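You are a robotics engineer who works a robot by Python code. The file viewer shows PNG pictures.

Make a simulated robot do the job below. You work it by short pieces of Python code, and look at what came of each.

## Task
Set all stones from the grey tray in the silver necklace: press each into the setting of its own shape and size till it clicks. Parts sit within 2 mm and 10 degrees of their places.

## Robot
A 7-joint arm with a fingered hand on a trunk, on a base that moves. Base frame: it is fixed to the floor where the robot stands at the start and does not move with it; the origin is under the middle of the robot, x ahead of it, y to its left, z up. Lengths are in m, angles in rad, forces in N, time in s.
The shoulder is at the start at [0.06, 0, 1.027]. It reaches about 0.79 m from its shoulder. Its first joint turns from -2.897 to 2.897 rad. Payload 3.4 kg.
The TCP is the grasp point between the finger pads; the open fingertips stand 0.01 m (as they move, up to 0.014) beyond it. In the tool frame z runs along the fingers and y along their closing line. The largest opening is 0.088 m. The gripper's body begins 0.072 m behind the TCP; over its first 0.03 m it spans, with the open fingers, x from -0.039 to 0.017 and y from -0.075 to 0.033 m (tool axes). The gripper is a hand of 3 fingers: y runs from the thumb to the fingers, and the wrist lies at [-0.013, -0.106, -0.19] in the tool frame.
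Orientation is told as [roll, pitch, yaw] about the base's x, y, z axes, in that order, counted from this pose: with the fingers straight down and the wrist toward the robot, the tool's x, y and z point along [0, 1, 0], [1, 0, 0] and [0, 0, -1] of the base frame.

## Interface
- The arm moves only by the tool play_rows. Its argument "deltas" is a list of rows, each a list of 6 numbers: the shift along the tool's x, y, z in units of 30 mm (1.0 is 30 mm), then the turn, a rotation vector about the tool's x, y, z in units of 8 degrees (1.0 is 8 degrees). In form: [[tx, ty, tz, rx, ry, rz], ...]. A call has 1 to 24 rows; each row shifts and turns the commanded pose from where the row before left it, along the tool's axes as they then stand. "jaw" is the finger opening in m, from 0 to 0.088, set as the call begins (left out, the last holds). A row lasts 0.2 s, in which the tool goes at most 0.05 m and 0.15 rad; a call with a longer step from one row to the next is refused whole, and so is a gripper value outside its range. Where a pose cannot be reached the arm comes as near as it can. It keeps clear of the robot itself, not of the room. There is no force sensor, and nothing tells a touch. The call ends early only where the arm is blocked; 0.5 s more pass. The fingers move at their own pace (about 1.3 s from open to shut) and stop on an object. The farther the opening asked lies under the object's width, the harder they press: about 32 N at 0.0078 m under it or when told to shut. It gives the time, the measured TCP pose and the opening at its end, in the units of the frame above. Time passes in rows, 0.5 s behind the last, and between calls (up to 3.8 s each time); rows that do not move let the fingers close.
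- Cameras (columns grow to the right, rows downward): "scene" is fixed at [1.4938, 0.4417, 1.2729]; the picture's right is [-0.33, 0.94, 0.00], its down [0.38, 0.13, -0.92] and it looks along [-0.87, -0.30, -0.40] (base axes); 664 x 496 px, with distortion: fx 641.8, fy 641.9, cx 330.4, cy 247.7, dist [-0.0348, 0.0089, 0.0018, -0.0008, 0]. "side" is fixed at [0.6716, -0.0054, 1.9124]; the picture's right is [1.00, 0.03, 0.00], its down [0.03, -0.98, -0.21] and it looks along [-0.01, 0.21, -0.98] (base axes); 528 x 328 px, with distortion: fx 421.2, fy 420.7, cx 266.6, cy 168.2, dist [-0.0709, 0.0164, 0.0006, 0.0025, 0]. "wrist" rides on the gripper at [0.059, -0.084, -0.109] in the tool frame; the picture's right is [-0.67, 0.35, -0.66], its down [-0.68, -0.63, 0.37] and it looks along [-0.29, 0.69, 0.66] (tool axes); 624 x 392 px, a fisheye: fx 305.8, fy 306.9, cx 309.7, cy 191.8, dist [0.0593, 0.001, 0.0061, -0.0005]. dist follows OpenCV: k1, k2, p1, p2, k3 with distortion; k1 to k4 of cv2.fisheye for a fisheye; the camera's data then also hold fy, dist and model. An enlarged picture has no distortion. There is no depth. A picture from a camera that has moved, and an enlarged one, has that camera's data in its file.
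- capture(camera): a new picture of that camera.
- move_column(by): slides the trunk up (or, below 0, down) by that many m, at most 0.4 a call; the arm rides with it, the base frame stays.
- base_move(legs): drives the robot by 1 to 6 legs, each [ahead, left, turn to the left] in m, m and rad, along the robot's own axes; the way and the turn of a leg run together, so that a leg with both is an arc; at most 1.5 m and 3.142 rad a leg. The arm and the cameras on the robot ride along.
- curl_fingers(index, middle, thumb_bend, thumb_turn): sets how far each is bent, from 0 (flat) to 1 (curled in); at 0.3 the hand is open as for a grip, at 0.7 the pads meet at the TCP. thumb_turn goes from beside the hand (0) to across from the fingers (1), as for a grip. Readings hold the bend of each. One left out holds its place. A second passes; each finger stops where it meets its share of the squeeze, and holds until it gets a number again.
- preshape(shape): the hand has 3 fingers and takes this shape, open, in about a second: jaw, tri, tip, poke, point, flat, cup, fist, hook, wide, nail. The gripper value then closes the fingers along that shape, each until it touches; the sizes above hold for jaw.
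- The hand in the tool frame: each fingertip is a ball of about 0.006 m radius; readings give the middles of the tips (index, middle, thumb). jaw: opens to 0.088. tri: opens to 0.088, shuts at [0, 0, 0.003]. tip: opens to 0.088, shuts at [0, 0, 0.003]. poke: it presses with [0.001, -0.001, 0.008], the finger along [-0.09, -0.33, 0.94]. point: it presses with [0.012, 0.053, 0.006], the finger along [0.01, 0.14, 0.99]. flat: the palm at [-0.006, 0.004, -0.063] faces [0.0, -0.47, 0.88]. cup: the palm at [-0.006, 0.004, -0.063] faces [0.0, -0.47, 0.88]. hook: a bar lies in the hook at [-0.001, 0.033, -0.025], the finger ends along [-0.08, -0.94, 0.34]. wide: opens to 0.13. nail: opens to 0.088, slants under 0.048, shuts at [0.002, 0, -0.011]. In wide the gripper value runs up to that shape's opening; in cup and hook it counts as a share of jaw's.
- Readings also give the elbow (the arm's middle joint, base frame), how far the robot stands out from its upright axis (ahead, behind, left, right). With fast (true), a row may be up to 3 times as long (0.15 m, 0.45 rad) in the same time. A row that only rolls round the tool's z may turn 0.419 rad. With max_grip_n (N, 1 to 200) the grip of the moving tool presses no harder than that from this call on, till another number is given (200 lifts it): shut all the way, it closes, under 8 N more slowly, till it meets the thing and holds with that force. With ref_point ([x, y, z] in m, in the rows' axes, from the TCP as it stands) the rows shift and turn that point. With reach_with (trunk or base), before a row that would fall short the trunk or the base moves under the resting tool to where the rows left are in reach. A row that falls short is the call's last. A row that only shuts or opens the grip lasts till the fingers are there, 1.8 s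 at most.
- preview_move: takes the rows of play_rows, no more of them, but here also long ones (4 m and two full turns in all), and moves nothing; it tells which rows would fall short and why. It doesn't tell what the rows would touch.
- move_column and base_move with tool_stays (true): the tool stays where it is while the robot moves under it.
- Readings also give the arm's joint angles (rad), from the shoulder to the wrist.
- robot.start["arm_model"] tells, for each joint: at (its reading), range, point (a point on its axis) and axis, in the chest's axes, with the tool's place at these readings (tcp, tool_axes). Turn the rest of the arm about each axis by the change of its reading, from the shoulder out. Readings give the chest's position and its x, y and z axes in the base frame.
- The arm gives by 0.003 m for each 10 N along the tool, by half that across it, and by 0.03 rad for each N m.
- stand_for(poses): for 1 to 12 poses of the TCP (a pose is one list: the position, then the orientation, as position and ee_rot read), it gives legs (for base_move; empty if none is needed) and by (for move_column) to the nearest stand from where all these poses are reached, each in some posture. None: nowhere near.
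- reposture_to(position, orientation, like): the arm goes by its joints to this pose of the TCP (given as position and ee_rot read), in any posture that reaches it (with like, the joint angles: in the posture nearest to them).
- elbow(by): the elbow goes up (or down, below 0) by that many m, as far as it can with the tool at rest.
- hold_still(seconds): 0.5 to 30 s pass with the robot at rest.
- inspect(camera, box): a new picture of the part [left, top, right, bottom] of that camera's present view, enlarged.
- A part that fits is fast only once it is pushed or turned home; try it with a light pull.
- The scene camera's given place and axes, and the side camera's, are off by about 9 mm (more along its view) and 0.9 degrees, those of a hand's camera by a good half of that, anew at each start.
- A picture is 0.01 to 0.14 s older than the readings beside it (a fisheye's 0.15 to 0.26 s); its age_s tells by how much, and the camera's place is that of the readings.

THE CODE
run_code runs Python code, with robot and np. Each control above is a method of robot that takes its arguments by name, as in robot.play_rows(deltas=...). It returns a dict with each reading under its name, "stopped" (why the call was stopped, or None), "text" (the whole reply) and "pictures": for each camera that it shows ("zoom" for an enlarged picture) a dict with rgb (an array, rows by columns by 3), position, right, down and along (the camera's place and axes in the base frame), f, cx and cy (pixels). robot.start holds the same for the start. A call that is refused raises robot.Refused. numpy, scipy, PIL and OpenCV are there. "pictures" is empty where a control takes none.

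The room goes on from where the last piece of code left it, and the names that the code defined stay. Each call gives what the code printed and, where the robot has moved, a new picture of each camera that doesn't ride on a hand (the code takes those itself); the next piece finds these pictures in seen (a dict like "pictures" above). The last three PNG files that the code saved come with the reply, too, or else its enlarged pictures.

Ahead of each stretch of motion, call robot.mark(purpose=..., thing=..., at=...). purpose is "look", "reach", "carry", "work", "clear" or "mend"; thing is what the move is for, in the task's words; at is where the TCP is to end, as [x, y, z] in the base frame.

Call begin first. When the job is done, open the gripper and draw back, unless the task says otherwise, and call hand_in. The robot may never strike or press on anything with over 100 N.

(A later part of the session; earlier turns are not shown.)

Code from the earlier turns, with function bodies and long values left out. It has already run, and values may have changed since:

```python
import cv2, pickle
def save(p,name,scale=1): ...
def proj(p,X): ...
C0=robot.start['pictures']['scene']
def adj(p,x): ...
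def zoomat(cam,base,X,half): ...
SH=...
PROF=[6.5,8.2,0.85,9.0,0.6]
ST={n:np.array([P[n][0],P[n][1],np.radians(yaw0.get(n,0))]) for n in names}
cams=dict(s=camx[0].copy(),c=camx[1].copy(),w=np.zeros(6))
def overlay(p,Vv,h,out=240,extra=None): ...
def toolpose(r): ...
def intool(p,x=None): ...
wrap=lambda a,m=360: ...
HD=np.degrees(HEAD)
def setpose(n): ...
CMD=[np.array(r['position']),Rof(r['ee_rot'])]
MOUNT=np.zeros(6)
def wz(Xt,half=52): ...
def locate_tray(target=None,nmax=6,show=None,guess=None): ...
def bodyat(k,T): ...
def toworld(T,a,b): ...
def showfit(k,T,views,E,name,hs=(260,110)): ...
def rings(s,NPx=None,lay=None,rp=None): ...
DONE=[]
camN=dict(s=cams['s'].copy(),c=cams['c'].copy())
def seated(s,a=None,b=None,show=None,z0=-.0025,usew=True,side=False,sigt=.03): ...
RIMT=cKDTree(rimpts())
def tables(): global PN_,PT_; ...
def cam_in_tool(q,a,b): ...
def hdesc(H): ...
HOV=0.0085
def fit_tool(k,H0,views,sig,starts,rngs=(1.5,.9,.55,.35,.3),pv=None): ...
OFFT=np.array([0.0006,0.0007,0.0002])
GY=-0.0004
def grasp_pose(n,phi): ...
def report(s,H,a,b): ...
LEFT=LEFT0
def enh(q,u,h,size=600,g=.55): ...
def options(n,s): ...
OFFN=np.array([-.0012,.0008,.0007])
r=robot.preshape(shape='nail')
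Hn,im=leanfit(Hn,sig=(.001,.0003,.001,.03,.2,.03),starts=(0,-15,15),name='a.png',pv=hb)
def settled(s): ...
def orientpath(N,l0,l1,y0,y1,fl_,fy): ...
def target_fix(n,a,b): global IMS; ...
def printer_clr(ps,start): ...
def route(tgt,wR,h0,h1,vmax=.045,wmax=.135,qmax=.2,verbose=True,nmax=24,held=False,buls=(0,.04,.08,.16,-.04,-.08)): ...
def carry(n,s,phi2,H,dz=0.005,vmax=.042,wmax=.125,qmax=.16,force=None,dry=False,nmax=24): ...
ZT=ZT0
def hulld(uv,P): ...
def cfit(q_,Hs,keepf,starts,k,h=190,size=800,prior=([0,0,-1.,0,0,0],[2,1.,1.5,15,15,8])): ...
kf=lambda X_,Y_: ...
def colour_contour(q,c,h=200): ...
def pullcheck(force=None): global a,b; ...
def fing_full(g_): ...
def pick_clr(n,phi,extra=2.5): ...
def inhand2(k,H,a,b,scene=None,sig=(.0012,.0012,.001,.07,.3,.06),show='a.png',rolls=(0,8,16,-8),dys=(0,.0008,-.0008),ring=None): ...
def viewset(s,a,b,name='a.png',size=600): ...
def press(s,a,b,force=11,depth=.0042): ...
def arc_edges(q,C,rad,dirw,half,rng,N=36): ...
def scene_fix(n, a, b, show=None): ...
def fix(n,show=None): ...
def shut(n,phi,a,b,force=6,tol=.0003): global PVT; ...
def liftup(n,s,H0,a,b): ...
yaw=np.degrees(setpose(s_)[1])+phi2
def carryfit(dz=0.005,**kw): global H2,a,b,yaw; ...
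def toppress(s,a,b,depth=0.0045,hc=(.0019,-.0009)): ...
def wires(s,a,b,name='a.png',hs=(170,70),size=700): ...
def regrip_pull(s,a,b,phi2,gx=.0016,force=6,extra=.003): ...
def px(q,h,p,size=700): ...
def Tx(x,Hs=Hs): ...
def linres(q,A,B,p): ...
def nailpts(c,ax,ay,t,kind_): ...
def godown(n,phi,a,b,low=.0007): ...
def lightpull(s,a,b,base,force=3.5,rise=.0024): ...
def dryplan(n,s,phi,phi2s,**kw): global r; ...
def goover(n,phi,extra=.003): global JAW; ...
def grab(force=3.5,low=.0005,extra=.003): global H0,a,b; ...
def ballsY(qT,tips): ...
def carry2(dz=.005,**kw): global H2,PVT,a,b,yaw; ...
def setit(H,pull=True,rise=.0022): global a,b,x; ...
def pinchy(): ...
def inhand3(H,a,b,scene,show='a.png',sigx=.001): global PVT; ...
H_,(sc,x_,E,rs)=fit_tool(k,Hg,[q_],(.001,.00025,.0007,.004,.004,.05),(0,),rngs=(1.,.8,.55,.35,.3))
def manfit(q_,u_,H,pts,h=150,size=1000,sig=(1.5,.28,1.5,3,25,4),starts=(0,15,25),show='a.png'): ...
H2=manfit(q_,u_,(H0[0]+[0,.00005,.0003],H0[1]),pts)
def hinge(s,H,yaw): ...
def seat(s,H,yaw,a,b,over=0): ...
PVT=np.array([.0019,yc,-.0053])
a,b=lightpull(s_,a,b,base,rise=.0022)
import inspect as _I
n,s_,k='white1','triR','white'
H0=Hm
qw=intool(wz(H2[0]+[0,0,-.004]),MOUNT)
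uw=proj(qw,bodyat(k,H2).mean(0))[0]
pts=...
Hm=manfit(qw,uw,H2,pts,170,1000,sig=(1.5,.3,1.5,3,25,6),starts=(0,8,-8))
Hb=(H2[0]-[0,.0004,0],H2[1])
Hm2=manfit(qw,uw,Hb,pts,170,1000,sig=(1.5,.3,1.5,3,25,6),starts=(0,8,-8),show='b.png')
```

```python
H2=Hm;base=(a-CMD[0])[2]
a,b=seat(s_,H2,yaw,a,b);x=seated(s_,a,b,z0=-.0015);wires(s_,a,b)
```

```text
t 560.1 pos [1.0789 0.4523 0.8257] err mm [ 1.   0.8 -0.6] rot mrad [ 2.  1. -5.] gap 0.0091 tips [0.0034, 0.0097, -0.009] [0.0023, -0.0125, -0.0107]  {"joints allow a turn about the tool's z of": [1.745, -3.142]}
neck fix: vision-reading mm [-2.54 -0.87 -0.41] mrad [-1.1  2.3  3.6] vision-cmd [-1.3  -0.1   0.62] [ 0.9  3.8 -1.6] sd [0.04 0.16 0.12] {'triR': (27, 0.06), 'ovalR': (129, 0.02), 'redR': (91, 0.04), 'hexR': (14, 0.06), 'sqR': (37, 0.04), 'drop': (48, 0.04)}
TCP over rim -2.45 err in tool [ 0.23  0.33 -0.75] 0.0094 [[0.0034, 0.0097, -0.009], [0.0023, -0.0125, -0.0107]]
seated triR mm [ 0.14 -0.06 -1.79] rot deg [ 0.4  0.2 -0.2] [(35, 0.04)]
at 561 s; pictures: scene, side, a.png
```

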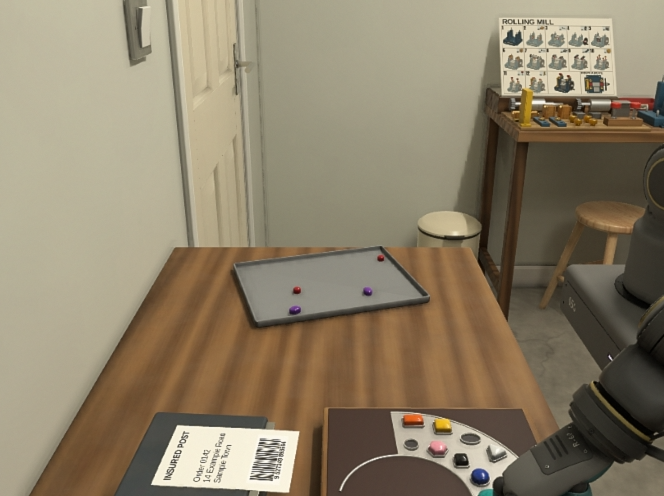

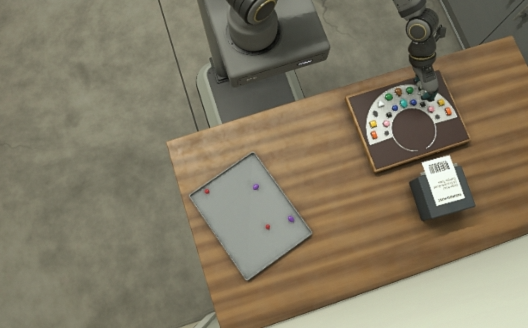

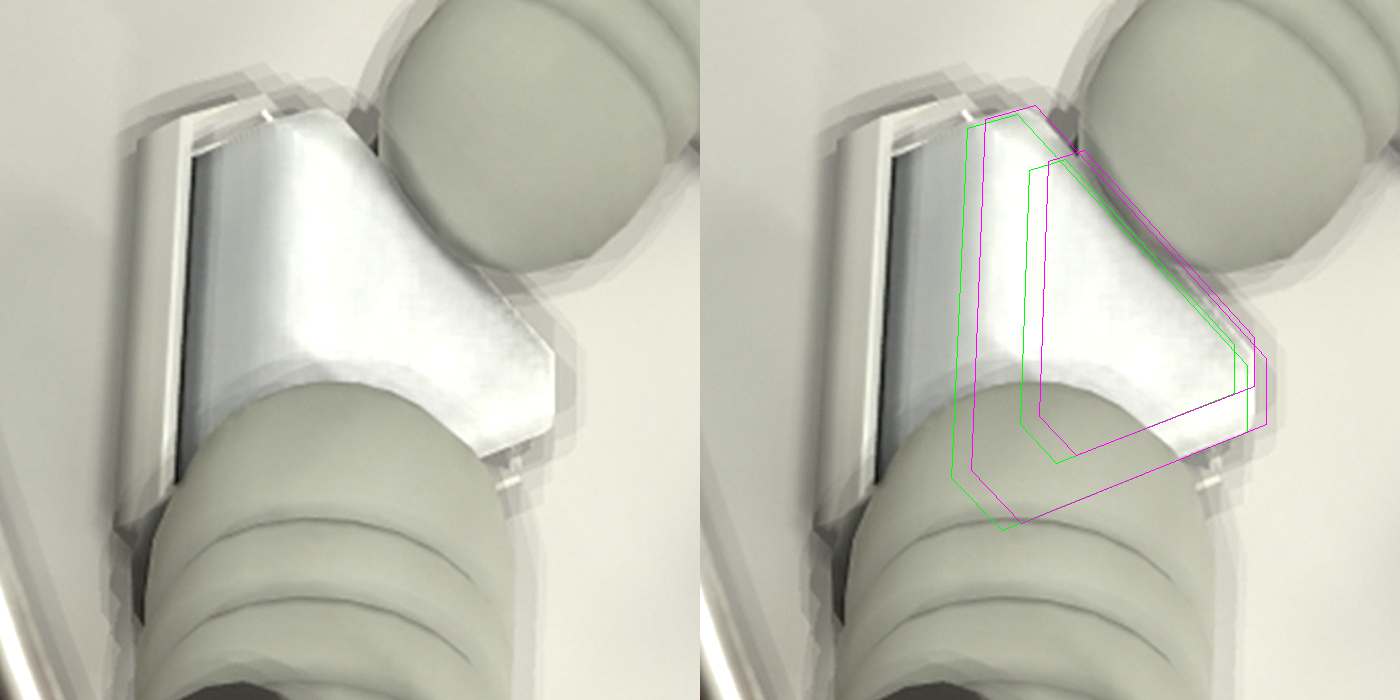

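```python
a,b=press(s_,a,b,force=8,depth=.0040);x=seated(s_,a,b,z0=-.002);wires(s_,a,b)
```

```text
t 561.4 pos [1.0792 0.4523 0.827 ] err mm [1.3 0.8 4.7] rot mrad [ 1. -1. -3.] gap 0.0099 tips [0.0026, 0.0104, -0.01] [0.0023, -0.0125, -0.0107]  {"joints allow a turn about the tool's z of": [1.745, -3.142]}
neck fix: vision-reading mm [-2.75 -0.78 -0.66] mrad [-0.9  3.2  2.6] vision-cmd [-1.41 -0.01  3.87] [ 0.  -0.3 -0.5] sd [0.04 0.15 0.12] {'triR': (28, 0.01), 'ovalR': (129, 0.02), 'redR': (91, 0.03), 'hexR': (21, 0.03), 'sqR': (37, 0.05), 'drop': (48, 0.04)}
TCP over rim -3.2 0.0101 [[0.0019, 0.0094, -0.0111], [0.0023, -0.0125, -0.0107]]
seated triR mm [ 0.08 -0.02 -1.98] rot deg [ 0.2  0.3 -0.3] [(42, 0.03)]
at 562 s; pictures: scene, side, a.png
```

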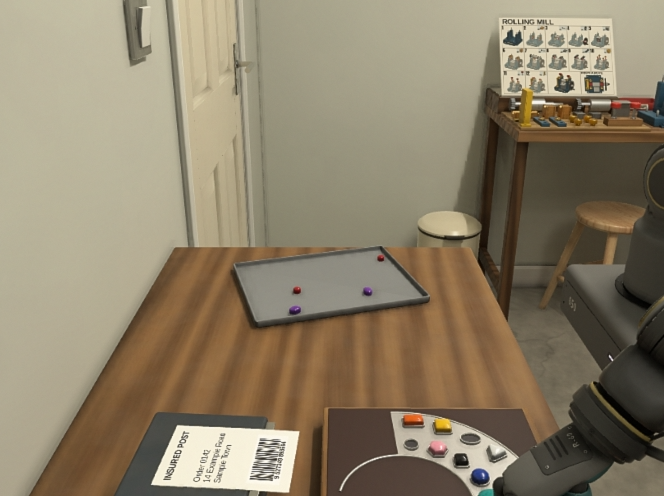

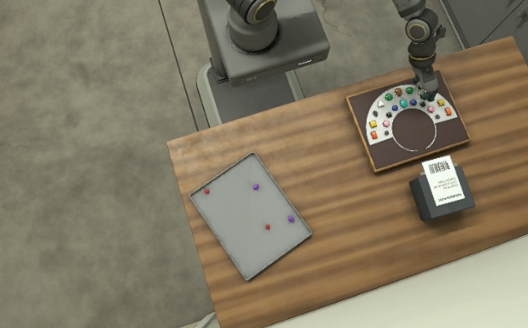

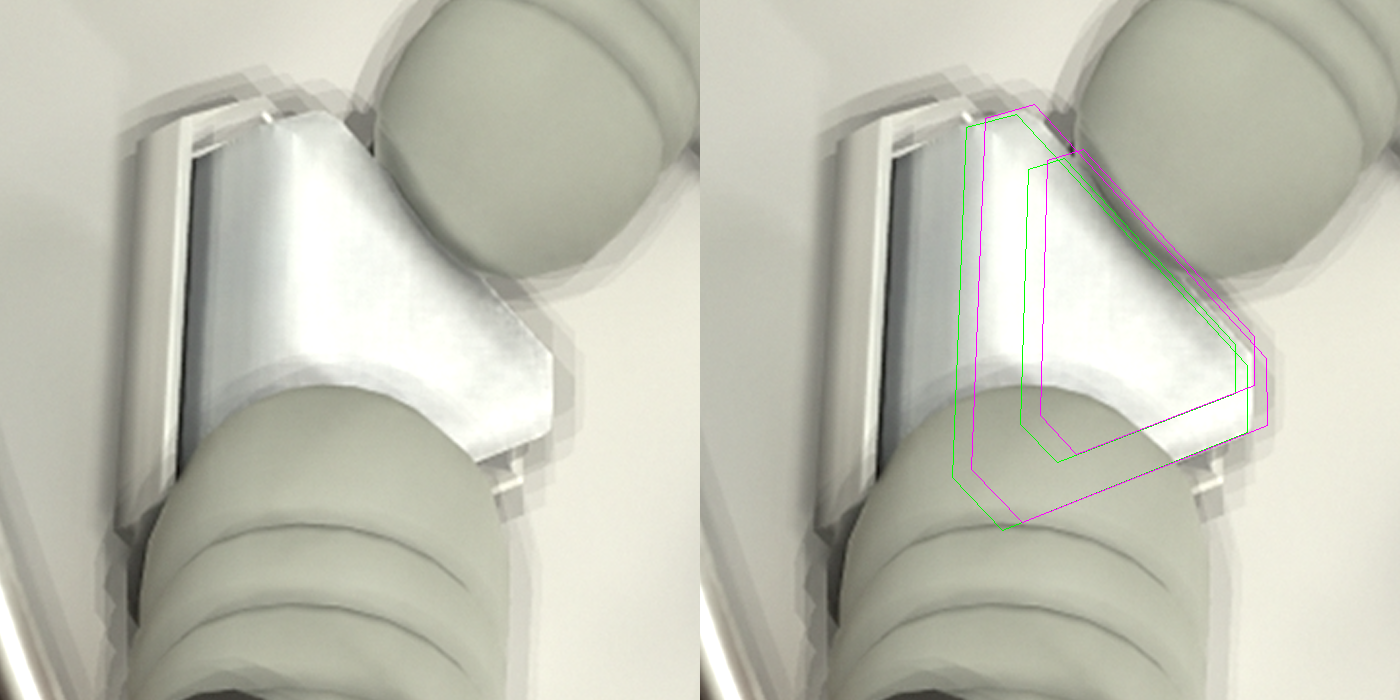

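```python
a,b=lightpull(s_,a,b,base,force=3,rise=.0018);x=seated(s_,a,b,z0=-.0015);wires(s_,a,b)
```

```text
t 563.1 pos [1.0787 0.452  0.8276] err mm [ 0.8  0.5 -0.5] rot mrad [ 3.  2. -3.] gap 0.0084 tips [0.0025, 0.0097, -0.01] [0.0023, -0.0125, -0.0107]  {"joints allow a turn about the tool's z of": [1.745, -3.142]}
neck fix: vision-reading mm [-2.18 -0.31  0.09] mrad [-1.5  2.5  1.9] vision-cmd [-1.54  0.16 -0.38] [ 1.4  4.4 -1.3] sd [0.04 0.15 0.12] {'triR': (30, 0.02), 'ovalR': (129, 0.03), 'redR': (91, 0.04), 'hexR': (18, 0.04), 'drop': (47, 0.04), 'sqR': (37, 0.03)}
hand rose 1.55 TCP over rim -1.65 gap 0.0084 [[0.003, 0.0099, -0.0105], [0.002, -0.0125, -0.0115]]
seated triR mm [ 0.09 -0.03 -1.96] rot deg [ 0.2  0.2 -0.4] [(54, 0.03)]
at 564 s; pictures: scene, side, a.png
```

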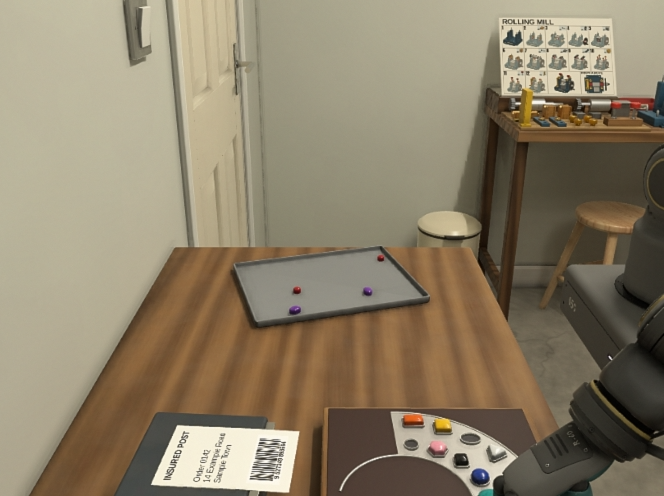

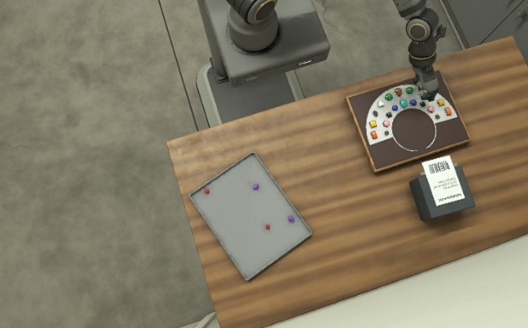

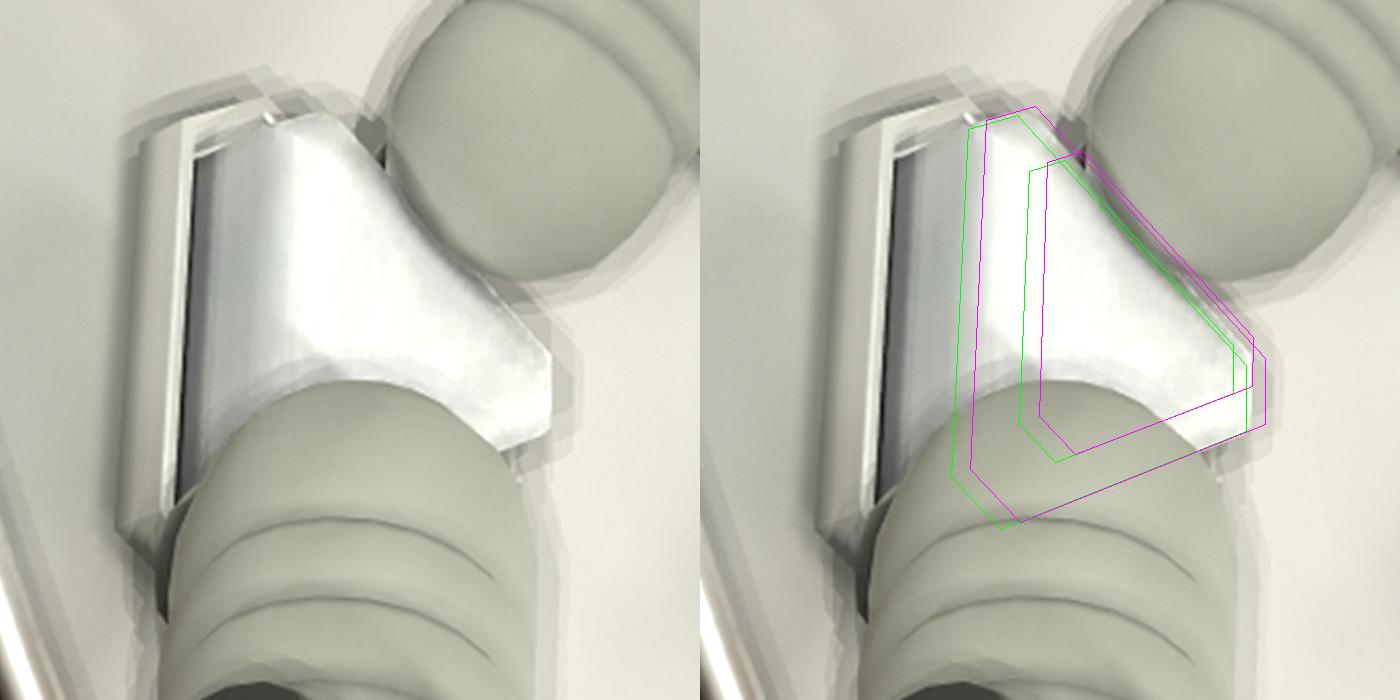

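```python
DONE.append(s_);tables()
print({m:np.round(ST[m],4) for m in LEFT}, SH['purple'],SH['red'],PROF)
for nn,ss in(('purple2','ovalL'),('purple1','ovalR'),('red2','redL'),('red1','redR')):
    options(nn,ss)
for TILT in(0,3.5):
  for nn in('purple1','purple2'):
    for ph in(0,90,180,270): print(TILT,nn,ph,round(wrap(np.degrees(ST[nn][2])+ph-HD)),pick_clr(nn,ph,3))
TILT=0
```

```text
{'red1': array([ 0.5061,  0.1582, -0.0001]), 'purple1': array([0.6347, 0.1749, 0.6954]), 'purple2': array([ 0.7295,  0.0933, -0.7018]), 'red2': array([0.6698, 0.0709, 0.0001])} [np.float64(17.593699640173522), np.float64(12.652004915377761)] [np.float64(11.595415818413763)] [np.float64(5.7293158434581635), np.float64(6.872018001268748), np.float64(0.9006990331928475), np.float64(7.731522915625194), np.float64(0.7260455839737936)]
purple2 0 29.6 0.448 8.99 {}
purple2 270 -60.4 0.453 -1.79 {}
ovalL 90 -90.0 0.465 {'blackL': 3.6}
ovalL 180 0.0 0.315 {}
ovalL 270 90.0 0.36 {}
purple1 180 -70.3 0.36 8.83 {}
purple1 270 19.7 0.356 38.45 {}
ovalR 180 0.0 0.452 {}
ovalR 270 90.0 0.451 {'blackR': 3.7}
red2 0 69.8 0.543 53.21 {}
red2 195 -95.2 0.513 46.2 {}
red2 210 -80.2 0.486 45.04 {}
red2 225 -65.2 0.461 45.04 {}
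red2 240 -50.2 0.442 46.27 {}
red2 255 -35.2 0.429 49.53 {}
red2 270 -20.2 0.425 48.81 {}
red2 285 -5.2 0.43 44.84 {}
red2 300 9.8 0.443 42.81 {}
red2 315 24.8 0.463 42.82 {}
red2 330 39.8 0.488 44.89 {}
red2 345 54.8 0.515 48.88 {}
redL 0 90.0 0.419 {'rectL': 0.6}
redL 180 -90.0 0.513 {'rectL': 3.5}
redL 195 -75.0 0.49 {'rectL': 3.8}
redL 210 -60.0 0.463 {}
redL 225 -45.0 0.435 {'hexL': 1.1}
redL 240 -30.0 0.408 {'hexL': -1.4}
redL 255 -15.0 0.383 {'hexL': -1.5}
redL 270 0.0 0.364 {'hexL': -0.6}
redL 285 15.0 0.353 {'hexL': 2.4}
redL 300 30.0 0.35 {'sqL': 3.0}
redL 315 45.0 0.357 {'sqL': 3.1}
redL 330 60.0 0.372 {'rectL': 1.4}
redL 345 75.0 0.394 {'rectL': 0.6}
red1 0 69.8 0.5 -0.72 {}
red1 15 84.8 0.522 0.9 {}
red1 195 -95.2 0.401 2.42 {}
red1 210 -80.2 0.377 6.81 {}
red1 225 -65.2 0.359 4.65 {}
red1 240 -50.2 0.349 0.79 {}
red1 255 -35.2 0.347 -0.82 {}
red1 270 -20.2 0.355 -2.28 {}
red1 285 -5.2 0.372 -3.05 {}
red1 300 9.8 0.394 -3.39 {}
red1 315 24.8 0.42 -3.38 {}
red1 330 39.8 0.448 -3.03 {}
red1 345 54.8 0.475 -2.23 {}
redR 0 90.0 0.492 {'rectR': 3.5}
redR 225 -45.0 0.554 {'sqR': 3.1}
redR 240 -30.0 0.526 {'sqR': 3.1}
redR 255 -15.0 0.5 {'hexR': 2.3}
redR 270 0.0 0.477 {'hexR': -0.6}
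redR 285 15.0 0.459 {'hexR': -1.5}
redR 300 30.0 0.449 {'hexR': -1.4}
redR 315 45.0 0.448 {'hexR': 1.1}
redR 330 60.0 0.455 {}
redR 345 75.0 0.471 {'rectR': 3.8}
0 purple1 0 110 {'rim': 13.6, 'floor': 2.0}
0 purple1 90 -160 {'rim': 37.3, 'floor': 2.0}
0 purple1 180 -70 {'rim': 8.2, 'floor': 2.0}
0 purple1 270 20 {'rim': 37.6, 'floor': 2.0}
0 purple2 0 30 {'rim': 8.2, 'floor': 2.0}
0 purple2 90 120 {'rim': -1.0, 'floor': 2.0}
0 purple2 180 -150 {'rim': 7.2, 'floor': 2.0}
0 purple2 270 -60 {'rim': -2.3, 'floor': 2.0}
3.5 purple1 0 110 {'rim': 11.3, 'floor': 1.1}
3.5 purple1 90 -160 {'rim': 37.8, 'floor': 1.2}
3.5 purple1 180 -70 {'rim': 9.9, 'floor': 1.1}
3.5 purple1 270 20 {'rim': 37.3, 'floor': 1.2}
3.5 purple2 0 30 {'rim': 7.1, 'floor': 1.1}
3.5 purple2 90 120 {'rim': -2.4, 'floor': 1.2}
3.5 purple2 180 -150 {'rim': 8.5, 'floor': 1.1}
3.5 purple2 270 -60 {'rim': -0.9, 'floor': 1.2}
at 564 s; pictures: none, as the robot has not moved
```

```python
print(GY,HOV,OFFT,OFFN)
def clr2(n,phi,extra,dy=0,dz=0):
    want,wR,wd=grasp_pose(n,phi);S=fing_full(wd*1000+extra);W=(S[:,:3]+[0,dy,0])@wR.T+want-[0,0,ZT-dz];c=RIMT.query(W)[0]-S[:,3];i=c.argmin();fl_=W[:,2]-S[:,3];j=fl_.argmin()
    return round(c[i]*1000,1),np.round(S[i]*1000,1),round(fl_[j]*1000,1),np.round(S[j]*1000,1)
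GOV=(.0011,-.0019,.0017)
for TILT in(0,3.5,6,8,10,12):
    for ex,dy in((3,0),(2,0),(3,.001)): print(TILT,ex,dy,clr2('purple2',270,ex,dy))
TILT=0
print('rim top',RIMT.data[:,2].max(), 'dist stone to rim',RIMT.query(np.r_[ST['purple2'][:2],RIMT.data[:,2].max()])[0])
q=adj(zoomat('scene',adj(C0,cams['c']),np.r_[ST['purple2'][:2],ZT],(110,82)),cams['c']);im=np.ascontiguousarray(q['rgb'][:,:,::-1])
for p in proj(q,RIMT.data[::3]+[0,0,ZT]): cv2.circle(im,(int(p[0]),int(p[1])),1,(0,255,0),-1)
save(im,'a.png')
```

```text
-0.0004 0.0085 [0.0006 0.0007 0.0002] [-0.0012  0.0008  0.0007]
0 3 0 (np.float64(-2.3), array([  1.8, -21.9, -13.1,   6.4]), np.float64(2.0), array([ -0.6, -16.9,  -5.2,   1.3]))
0 2 0 (np.float64(-2.1), array([  1.8, -21.4, -13.1,   6.4]), np.float64(2.0), array([ -0.6, -16.4,  -5.2,   1.3]))
0 3 0.001 (np.float64(-2.0), array([  1.8, -21.9, -13.1,   6.4]), np.float64(2.0), array([ -0.6, -16.9,  -5.2,   1.3]))
3.5 3 0 (np.float64(-0.9), array([  1.8, -21.9, -13.1,   6.4]), np.float64(1.2), array([-0.6, 15.3, -5.4,  1.3]))
3.5 2 0 (np.float64(-0.8), array([  1.8, -21.4, -13.1,   6.4]), np.float64(1.3), array([-0.6, 14.8, -5.4,  1.3]))
3.5 3 0.001 (np.float64(-0.6), array([  1.8, -21.9, -13.1,   6.4]), np.float64(1.2), array([-0.6, 15.3, -5.4,  1.3]))
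6 3 0 (np.float64(0.1), array([  1.8, -21.9, -13.1,   6.4]), np.float64(0.6), array([-0.6, 15.3, -5.4,  1.3]))
6 2 0 (np.float64(0.2), array([  1.8, -21.4, -13.1,   6.4]), np.float64(0.6), array([-0.6, 14.8, -5.4,  1.3]))
6 3 0.001 (np.float64(0.3), array([  1.8, -21.9, -13.1,   6.4]), np.float64(0.5), array([-0.6, 15.3, -5.4,  1.3]))
8 3 0 (np.float64(0.8), array([  1.8, -21.9, -13.1,   6.4]), np.float64(0.0), array([-0.6, 15.3, -5.4,  1.3]))
8 2 0 (np.float64(0.9), array([  1.8, -21.4, -13.1,   6.4]), np.float64(0.1), array([-0.6, 14.8, -5.4,  1.3]))
8 3 0.001 (np.float64(1.1), array([  1.8, -21.9, -13.1,   6.4]), np.float64(-0.1), array([-0.6, 15.3, -5.4,  1.3]))
10 3 0 (np.float64(1.6), array([  1.8, -21.9, -13.1,   6.4]), np.float64(-0.5), array([-0.6, 15.3, -5.4,  1.3]))
10 2 0 (np.float64(1.7), array([  1.8, -21.4, -13.1,   6.4]), np.float64(-0.4), array([-0.6, 14.8, -5.4,  1.3]))
10 3 0.001 (np.float64(1.8), array([  1.8, -21.9, -13.1,   6.4]), np.float64(-0.7), array([-0.6, 15.3, -5.4,  1.3]))
12 3 0 (np.float64(2.4), array([  1.8, -21.9, -13.1,   6.4]), np.float64(-1.1), array([-0.6, 15.3, -5.4,  1.3]))
12 2 0 (np.float64(2.5), array([  1.8, -21.4, -13.1,   6.4]), np.float64(-1.0), array([-0.6, 14.8, -5.4,  1.3]))
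12 3 0.001 (np.float64(2.6), array([  1.8, -21.9, -13.1,   6.4]), np.float64(-1.3), array([-0.6, 15.3, -5.4,  1.3]))
rim top 0.0075 dist stone to rim 0.021478725549404137
at 564 s; pictures: a.png
```

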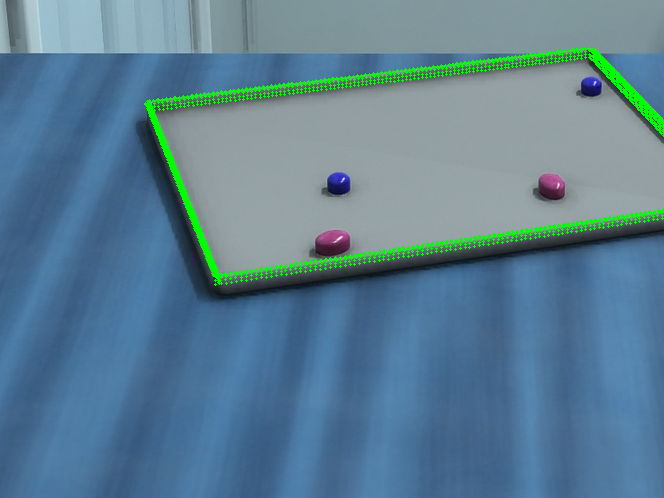

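```python
TILT=7;GOV=(.0011,-.0019,.0017)
dryplan('purple2','ovalL',270,(90,270));print()
print(clr2('purple2',270,2.6,0,-.0002));TILT=0
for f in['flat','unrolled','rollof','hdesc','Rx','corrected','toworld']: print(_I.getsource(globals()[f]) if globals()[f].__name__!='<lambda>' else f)
```

```text
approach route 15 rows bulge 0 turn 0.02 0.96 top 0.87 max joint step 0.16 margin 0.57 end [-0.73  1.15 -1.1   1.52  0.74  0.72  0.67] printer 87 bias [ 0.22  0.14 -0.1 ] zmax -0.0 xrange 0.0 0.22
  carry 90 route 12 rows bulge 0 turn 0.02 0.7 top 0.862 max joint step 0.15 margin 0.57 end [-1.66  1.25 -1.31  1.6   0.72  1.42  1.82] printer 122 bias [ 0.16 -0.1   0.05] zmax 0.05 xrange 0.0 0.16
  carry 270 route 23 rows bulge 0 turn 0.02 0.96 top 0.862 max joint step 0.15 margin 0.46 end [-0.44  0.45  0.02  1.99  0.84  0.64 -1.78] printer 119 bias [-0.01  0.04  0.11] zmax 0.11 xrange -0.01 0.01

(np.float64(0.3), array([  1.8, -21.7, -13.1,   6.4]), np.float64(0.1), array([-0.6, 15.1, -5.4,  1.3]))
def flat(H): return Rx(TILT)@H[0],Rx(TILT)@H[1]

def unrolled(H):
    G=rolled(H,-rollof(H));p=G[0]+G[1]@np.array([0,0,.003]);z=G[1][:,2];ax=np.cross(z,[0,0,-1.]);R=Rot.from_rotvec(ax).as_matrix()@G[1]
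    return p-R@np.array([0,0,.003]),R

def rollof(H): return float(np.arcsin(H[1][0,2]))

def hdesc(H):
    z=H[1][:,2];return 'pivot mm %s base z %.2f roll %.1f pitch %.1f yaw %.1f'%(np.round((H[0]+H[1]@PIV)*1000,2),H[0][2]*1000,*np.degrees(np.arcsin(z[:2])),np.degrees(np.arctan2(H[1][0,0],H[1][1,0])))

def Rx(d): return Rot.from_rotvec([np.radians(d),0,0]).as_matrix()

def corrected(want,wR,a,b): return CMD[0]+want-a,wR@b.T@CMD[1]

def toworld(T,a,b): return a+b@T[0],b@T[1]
at 564 s; pictures: none, as the robot has not moved
```

```python
n,s_,k='purple2','ovalL','purple';phi,phi2=270,90;TILT=7;GOV=(.0011,-.0019,.0017)
goover(n,phi,.0026)
a0_,b0_=locate_tray(n)
a,b,d,sc,ims=fix(n);save(np.hstack(ims),'a.png')
want,wR,wd=grasp_pose(n,phi);print('to go',np.round((want-a)*1000,2),'tray-only',np.round((want-a0_)*1000,2),'reading',np.round((want-toolpose(r)[0])*1000,2))
```

```text
route 15 rows bulge 0 turn 0.02 0.96 top 0.87 max joint step 0.16 margin 0.57 end [-0.73  1.15 -1.1   1.52  0.74  0.72  0.67] printer 87 bias [ 0.22  0.14 -0.1 ] zmax -0.0 xrange 0.0 0.22
t 567.7 pos [0.729  0.0946 0.811 ] err mm [ 0.7  1.1 -0.2] rot mrad [6. 4. 4.] gap 0.0163 tips [0.0019, 0.0144, -0.0108] [0.0025, -0.0145, -0.0106]  {"joints allow a turn about the tool's z of": [1.047, -2.618]}
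tray fix: vision-reading mm [-1.08  0.7   0.6 ] mrad [ 0.  -0.3 -1.4] vision-cmd [-0.66  1.65  0.11] [5.9 3.8 3.1] {'purple1': 0.04, 'purple2': 0.02}
tray fix: vision-reading mm [-1.07  0.7   0.6 ] mrad [ 0.1 -0.3 -1.3] vision-cmd [-0.65  1.65  0.12] [5.9 3.8 3.1] {'purple1': 0.04, 'purple2': 0.02}
target purple2 shift mm/deg [-0.    0.01 -0.16] [(136, 0.02)] 122
scene fix: hand higher by 0.32 mm rest [ 0.05 -0.08 -0.02] stone shift [ 0.14 -0.02] balls [[1.9, 14.2, -10.1], [2.2, -14.1, -11.6]] [0.23, 0.13]
to go [ 1.02 -1.   -8.73] tray-only [ 1.26 -0.95 -8.41] reading [ 0.18 -0.25 -7.81]
at 568 s; pictures: scene, side, a.png
```

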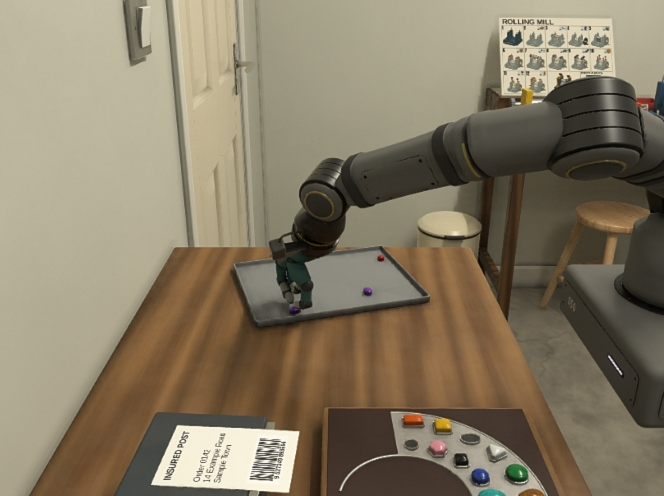

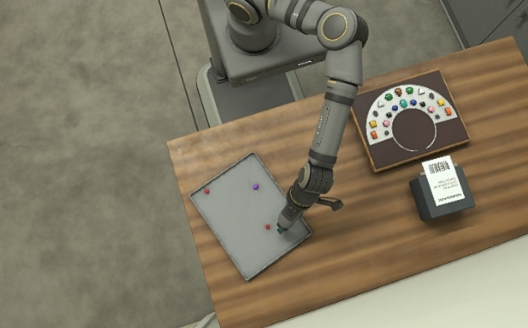

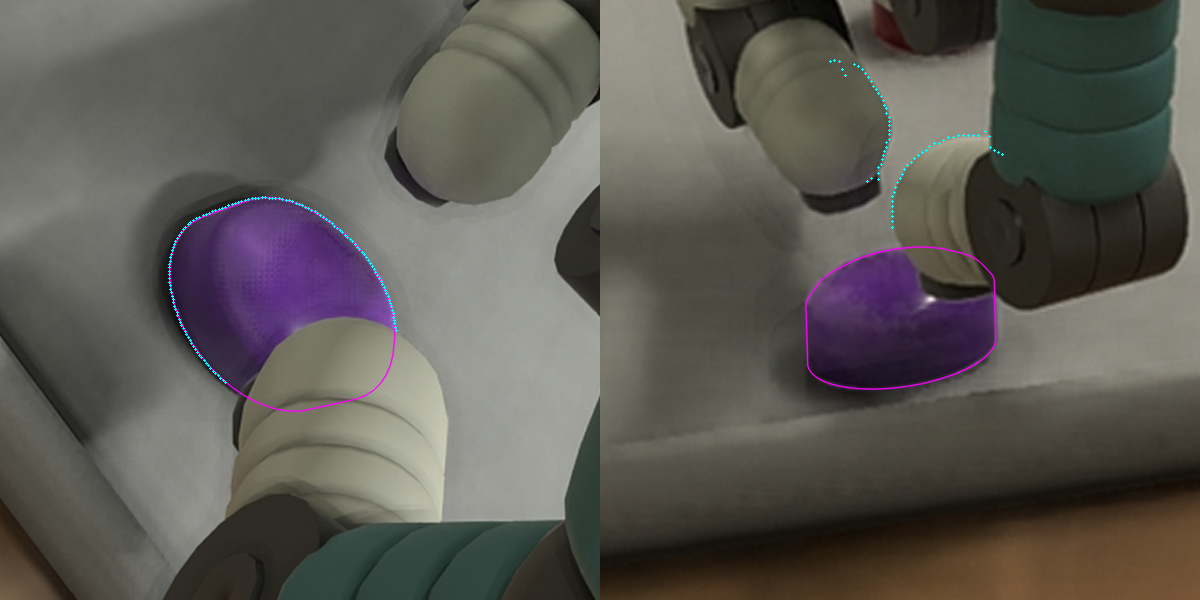

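```python
a,b,d,sc,ims=godown(n,phi,a,b,.0001);save(np.hstack(ims),'a.png')
```

```text
t 569.2 pos [0.7292 0.0932 0.8019] err mm [-0.1  0.7 -0.5] rot mrad [2. 4. 3.] gap 0.0163 tips [0.0019, 0.0144, -0.0108] [0.0025, -0.0145, -0.0106]  {"joints allow a turn about the tool's z of": [1.047, -2.618]}
tray fix: vision-reading mm [-0.53  0.49  1.17] mrad [ 0.1 -0.2 -1.7] vision-cmd [-0.62  1.15  0.72] [2.3 4.1 1.7] {'purple1': 0.03, 'purple2': 0.03}
target purple2 shift mm/deg [-0.04  0.07 -0.82] [(145, 0.04)] 111
scene fix: hand higher by 0.41 mm rest [-0.04  0.06  0.03] stone shift [0.1  0.15] balls [[1.9, 14.2, -10.1], [2.2, -14.1, -11.6]] [0.22, 0.12]
to go in tool [-0.47 -0.27  0.63] yaw 0.7
at 570 s; pictures: scene, side, a.png
```

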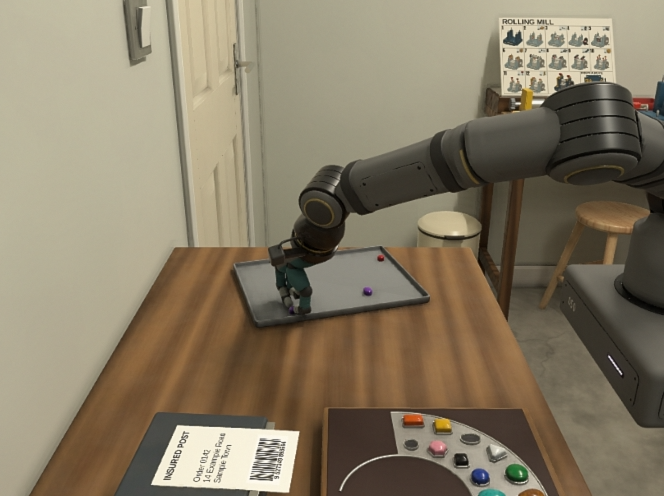

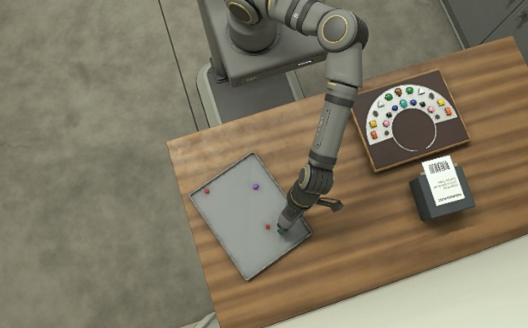

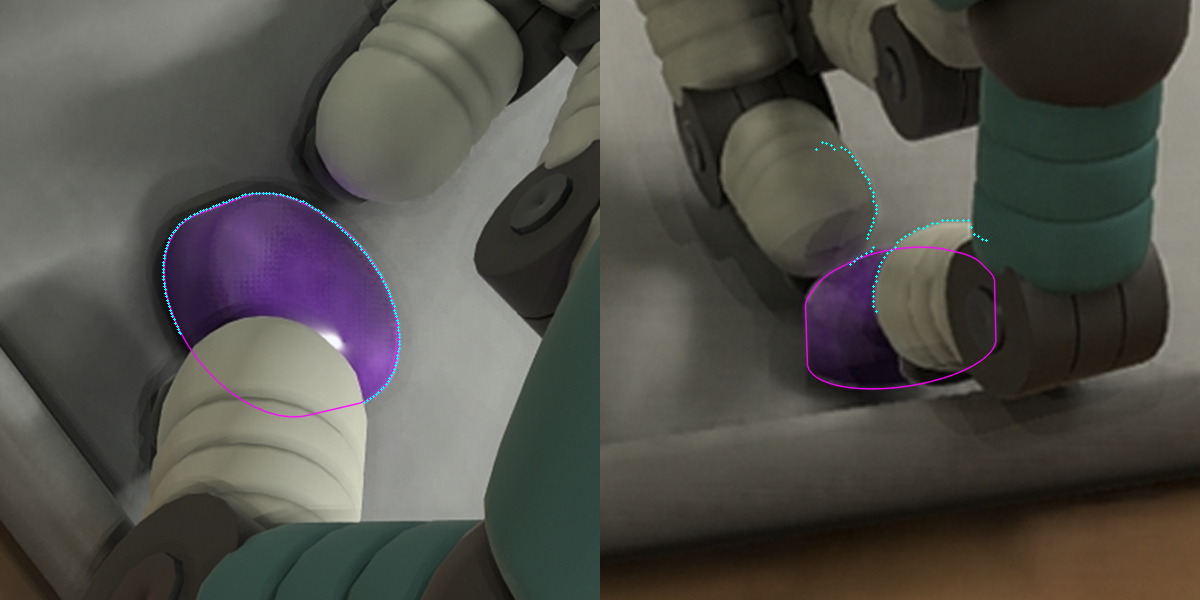

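```python
a=a-[0,0,.00025]
a,b,H0=shut(n,phi,a,b,3.5,tol=.0003)
q=adj(zoomat('scene',adj(C0,cams['c']),np.r_[ST[n][:2],ZT+.004],(55,41)),cams['c'])
save(np.hstack([IMS[0],overlay(q,bodyat(k,toworld(H0,a,b)),110,600)]),'a.png')
```

```text
tray fix: vision-reading mm [-0.91  0.83  0.78] mrad [ 0.4  0.3 -0.2] vision-cmd [-1.01  1.49  0.33] [2.6 4.6 3.1] {'purple1': 0.03}
t 571.0 pos [0.7286 0.0933 0.8023] err mm [-0.4  0.4  0.3] rot mrad [1. 3. 3.] gap 0.0066 tips [0.0027, 0.0088, -0.01] [0.0027, -0.0118, -0.0116]  {"joints allow a turn about the tool's z of": [1.047, -2.618]}
0.0065 [[0.0027, 0.0088, -0.01], [0.0027, -0.0118, -0.0116]]
tray fix: vision-reading mm [-0.43  1.46  0.38] mrad [ 0.2  0.2 -0.6] vision-cmd [-0.79  1.87  0.71] [1.2 3.  2.5] {'purple1': 0.03}
target purple2 shift mm/deg [0.71 0.91 3.53] [(107, 0.03)] 75
TCP height -1.56 pivot mm [ 1.14 -1.41 -6.07] base z -1.60 roll 0.1 pitch -6.8 yaw 92.8 fingers say y -0.85
at 572 s; pictures: scene, side, a.png
```

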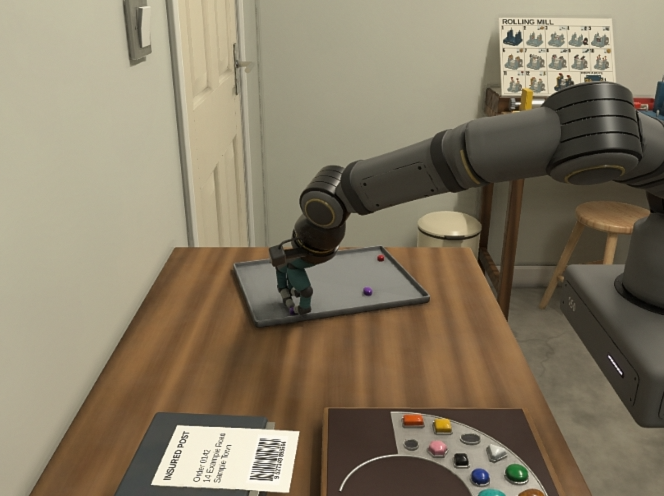

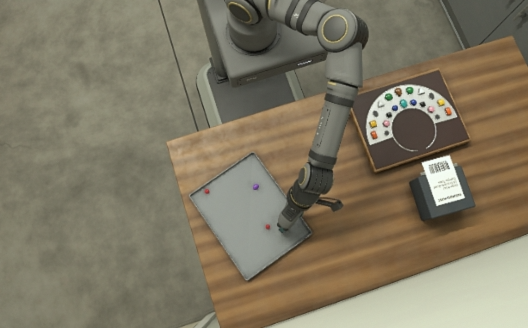

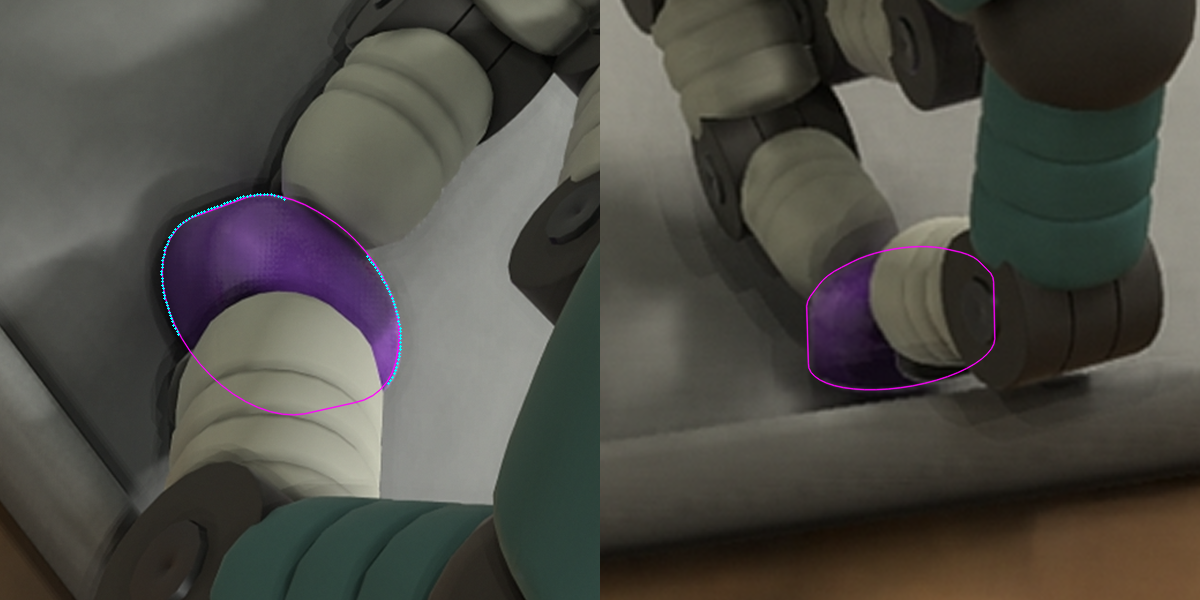

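```python
TILT=3.5
print(carry2())
```

```text
route 12 rows bulge 0 turn 0.02 0.7 top 0.855 max joint step 0.16 margin 0.5 end [-1.64  1.29 -1.32  1.53  0.7   1.5   1.88] printer 112 bias [ 0.15 -0.1   0.07] zmax 0.07 xrange 0.0 0.15
t 574.5 pos [0.9507 0.3858 0.832 ] err mm [ 0.2  2.1 -0.5] rot mrad [ 1.  3. -3.] gap 0.0062 tips [0.004, 0.0083, -0.0096] [0.0027, -0.0118, -0.0116]  {"joints allow a turn about the tool's z of": [1.396, -0.873]}
neck fix: vision-reading mm [-0.83 -1.19  0.61] mrad [0.7 0.7 1. ] vision-cmd [-0.39  1.04  0.42] [ 4.1  2.9 -3.1] sd [0.14 0.08 0.18] {'ovalL': (4, 0.06), 'redL': (104, 0.07), 'sqL': (37, 0.04), 'rectL': (48, 0.04)}
gap 0.0062 joints [-1.639, 1.288, -1.312, 1.538, 0.702, 1.497, 1.885]
thumb ball [  2.8 -11.6 -11.6] pinch centre y -1.03 readings say -1.45
   pivot mm [ 2.45 -1.15 -4.77] base z -0.34 roll -8.1 pitch -6.1 yaw 92.0 [(25, 0.06), (3, 0.18)] 15
stone vs ovalL (tool x,y; height) mm [ 0.73 -0.64  3.82] yaw -1.4
(array([ 0.0007, -0.0006, -0.0038]), np.float64(-1.428265812396063))
at 575 s; pictures: scene, side, a.png
```

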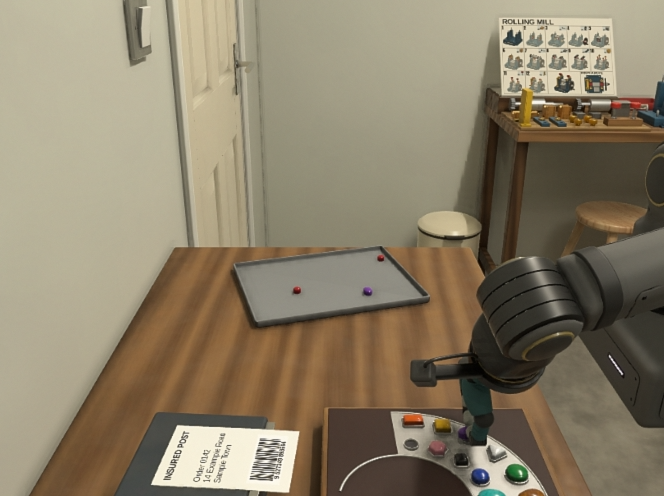

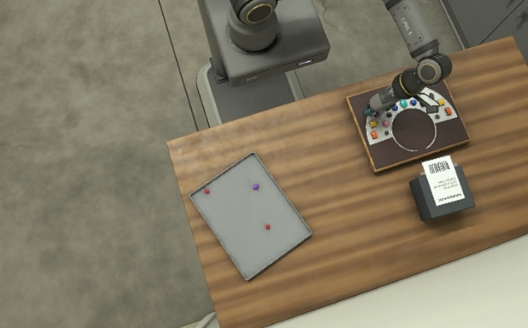

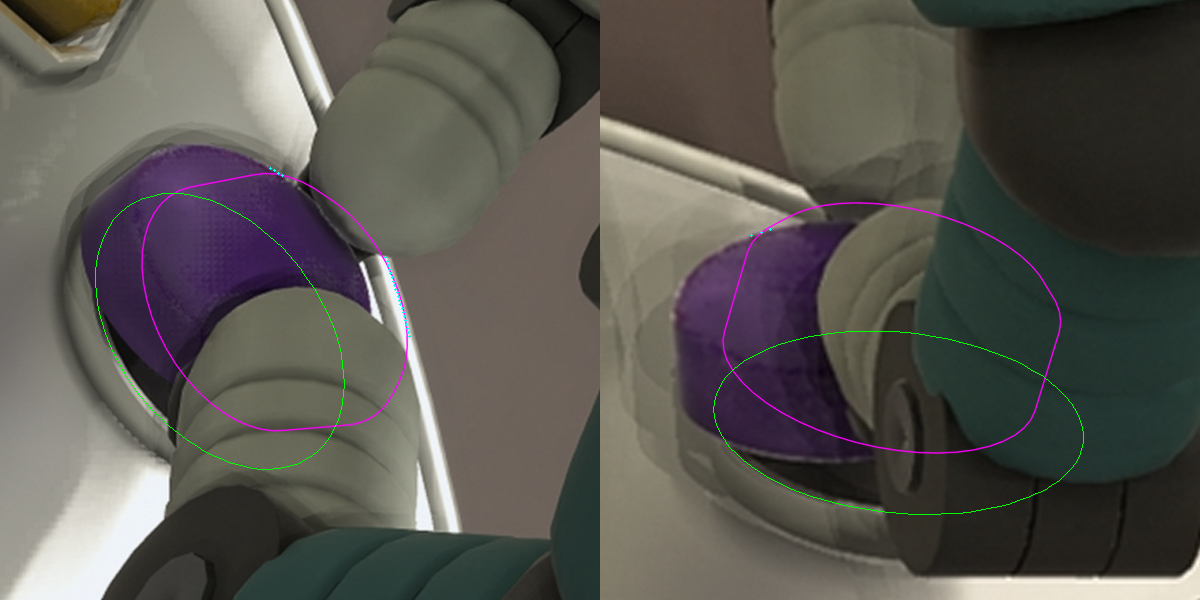

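```python
Hf=H2;res=[]
vw=[intool(wz(H0[0]+[.003,0,-.004]),MOUNT)];X=toworld(H0,a,b)[0]+[0,0,.004]
vw.append(cam_in_tool(adj(zoomat('scene',adj(C0,camN['c']),X,(55,41)),camN['c']),a,b))
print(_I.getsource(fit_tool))
for dx in(.003,.004,.005):
  for dz in(.0005,.0015):
    Hs=(H0[0]+[dx,.0003,dz],H0[1]);o=fit_tool(k,Hs,vw,(.0015,.0004,.001,.07,.3,.1),(0,10,20),rngs=(1.5,1.1,.8,.55,.35,.3),pv=PVT);res.append(o);print(hdesc(o[0]),o[1][3],round(o[1][0]))
Hn,(sc,x_,E,rs)=max(res,key=lambda o:o[1][0]);ims=showfit(k,Hn,[(q,None) for q in vw],E,None,[220,110]);save(np.hstack(ims),'a.png');print(report(s_,Hn,a,b));print(r['finger_gap'])
```

```text
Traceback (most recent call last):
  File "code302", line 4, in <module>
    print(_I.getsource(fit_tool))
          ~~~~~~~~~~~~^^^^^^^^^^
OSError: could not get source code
at 575 s; pictures: 2496_zoom.png, 2497_zoom.png
```

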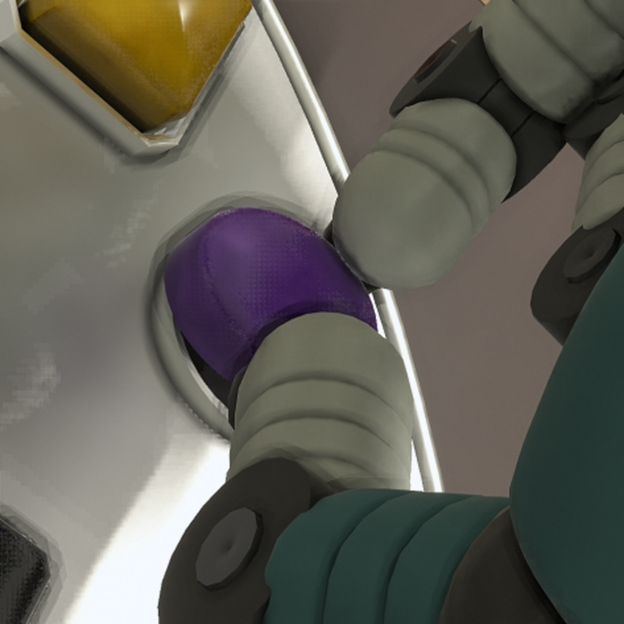

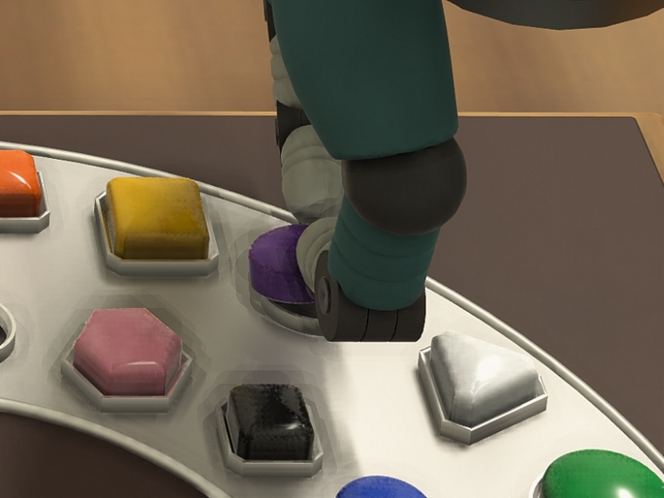

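```python
res=[]
for dx in(.003,.004,.005):
  for dz in(.0005,.0015):
    Hs=(H0[0]+[dx,.0003,dz],H0[1]);o=fit_tool(k,Hs,vw,(.0015,.0004,.001,.07,.3,.1),(0,10,20),rngs=(1.5,1.1,.8,.55,.35,.3),pv=PVT);res.append(o);print(hdesc(o[0]),o[1][3],round(o[1][0]))
Hn,(sc,x_,E,rs)=max(res,key=lambda o:o[1][0]);ims=showfit(k,Hn,[(q,None) for q in vw],E,None,[220,110])
Rg=(rings(s_)[0]-a)@b
for im,q,h in zip(ims,vw,[220,110]):
    u=proj(q,bodyat(k,Hn).mean(0))[0];cv2.polylines(im,[((proj(q,Rg)-u+h)*300/h).astype(np.int32)],True,(0,255,0),1)
save(np.hstack(ims),'a.png');print(report(s_,Hn,a,b));print(r['finger_gap'])
T=toworld(Hn,a,b);Vv=bodyat(k,T);print('lowest over rim',(Vv[:,2].min()-setpose(s_)[0][2])*1000)
```

```text
pivot mm [ 6.03 -1.23 -3.57] base z 0.86 roll 8.4 pitch -5.1 yaw 90.2 [(118, 0.02), (29, 0.12)] 109
pivot mm [ 6.06 -1.28 -3.74] base z 0.72 roll 7.2 pitch -1.7 yaw 91.5 [(117, 0.03), (42, 0.23)] 109
pivot mm [ 6.08 -1.31 -3.76] base z 0.70 roll 7.6 pitch -2.0 yaw 91.1 [(118, 0.03), (41, 0.24)] 110
pivot mm [ 6.08 -1.31 -3.79] base z 0.68 roll 7.0 pitch -1.3 yaw 91.7 [(116, 0.03), (48, 0.26)] 108
pivot mm [ 6.03 -1.21 -3.57] base z 0.87 roll 8.0 pitch -4.7 yaw 90.8 [(117, 0.03), (30, 0.15)] 110
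pivot mm [ 6.07 -1.31 -3.78] base z 0.69 roll 7.0 pitch -1.5 yaw 91.4 [(118, 0.03), (46, 0.25)] 110
stone vs ovalL (tool x,y; height) mm [ 4.57 -0.81  3.27] yaw -1.7
(array([ 0.0046, -0.0008, -0.0033]), np.float64(-1.6501871784118123))
0.0062
lowest over rim 1.4538842493955206
at 575 s; pictures: a.png
```

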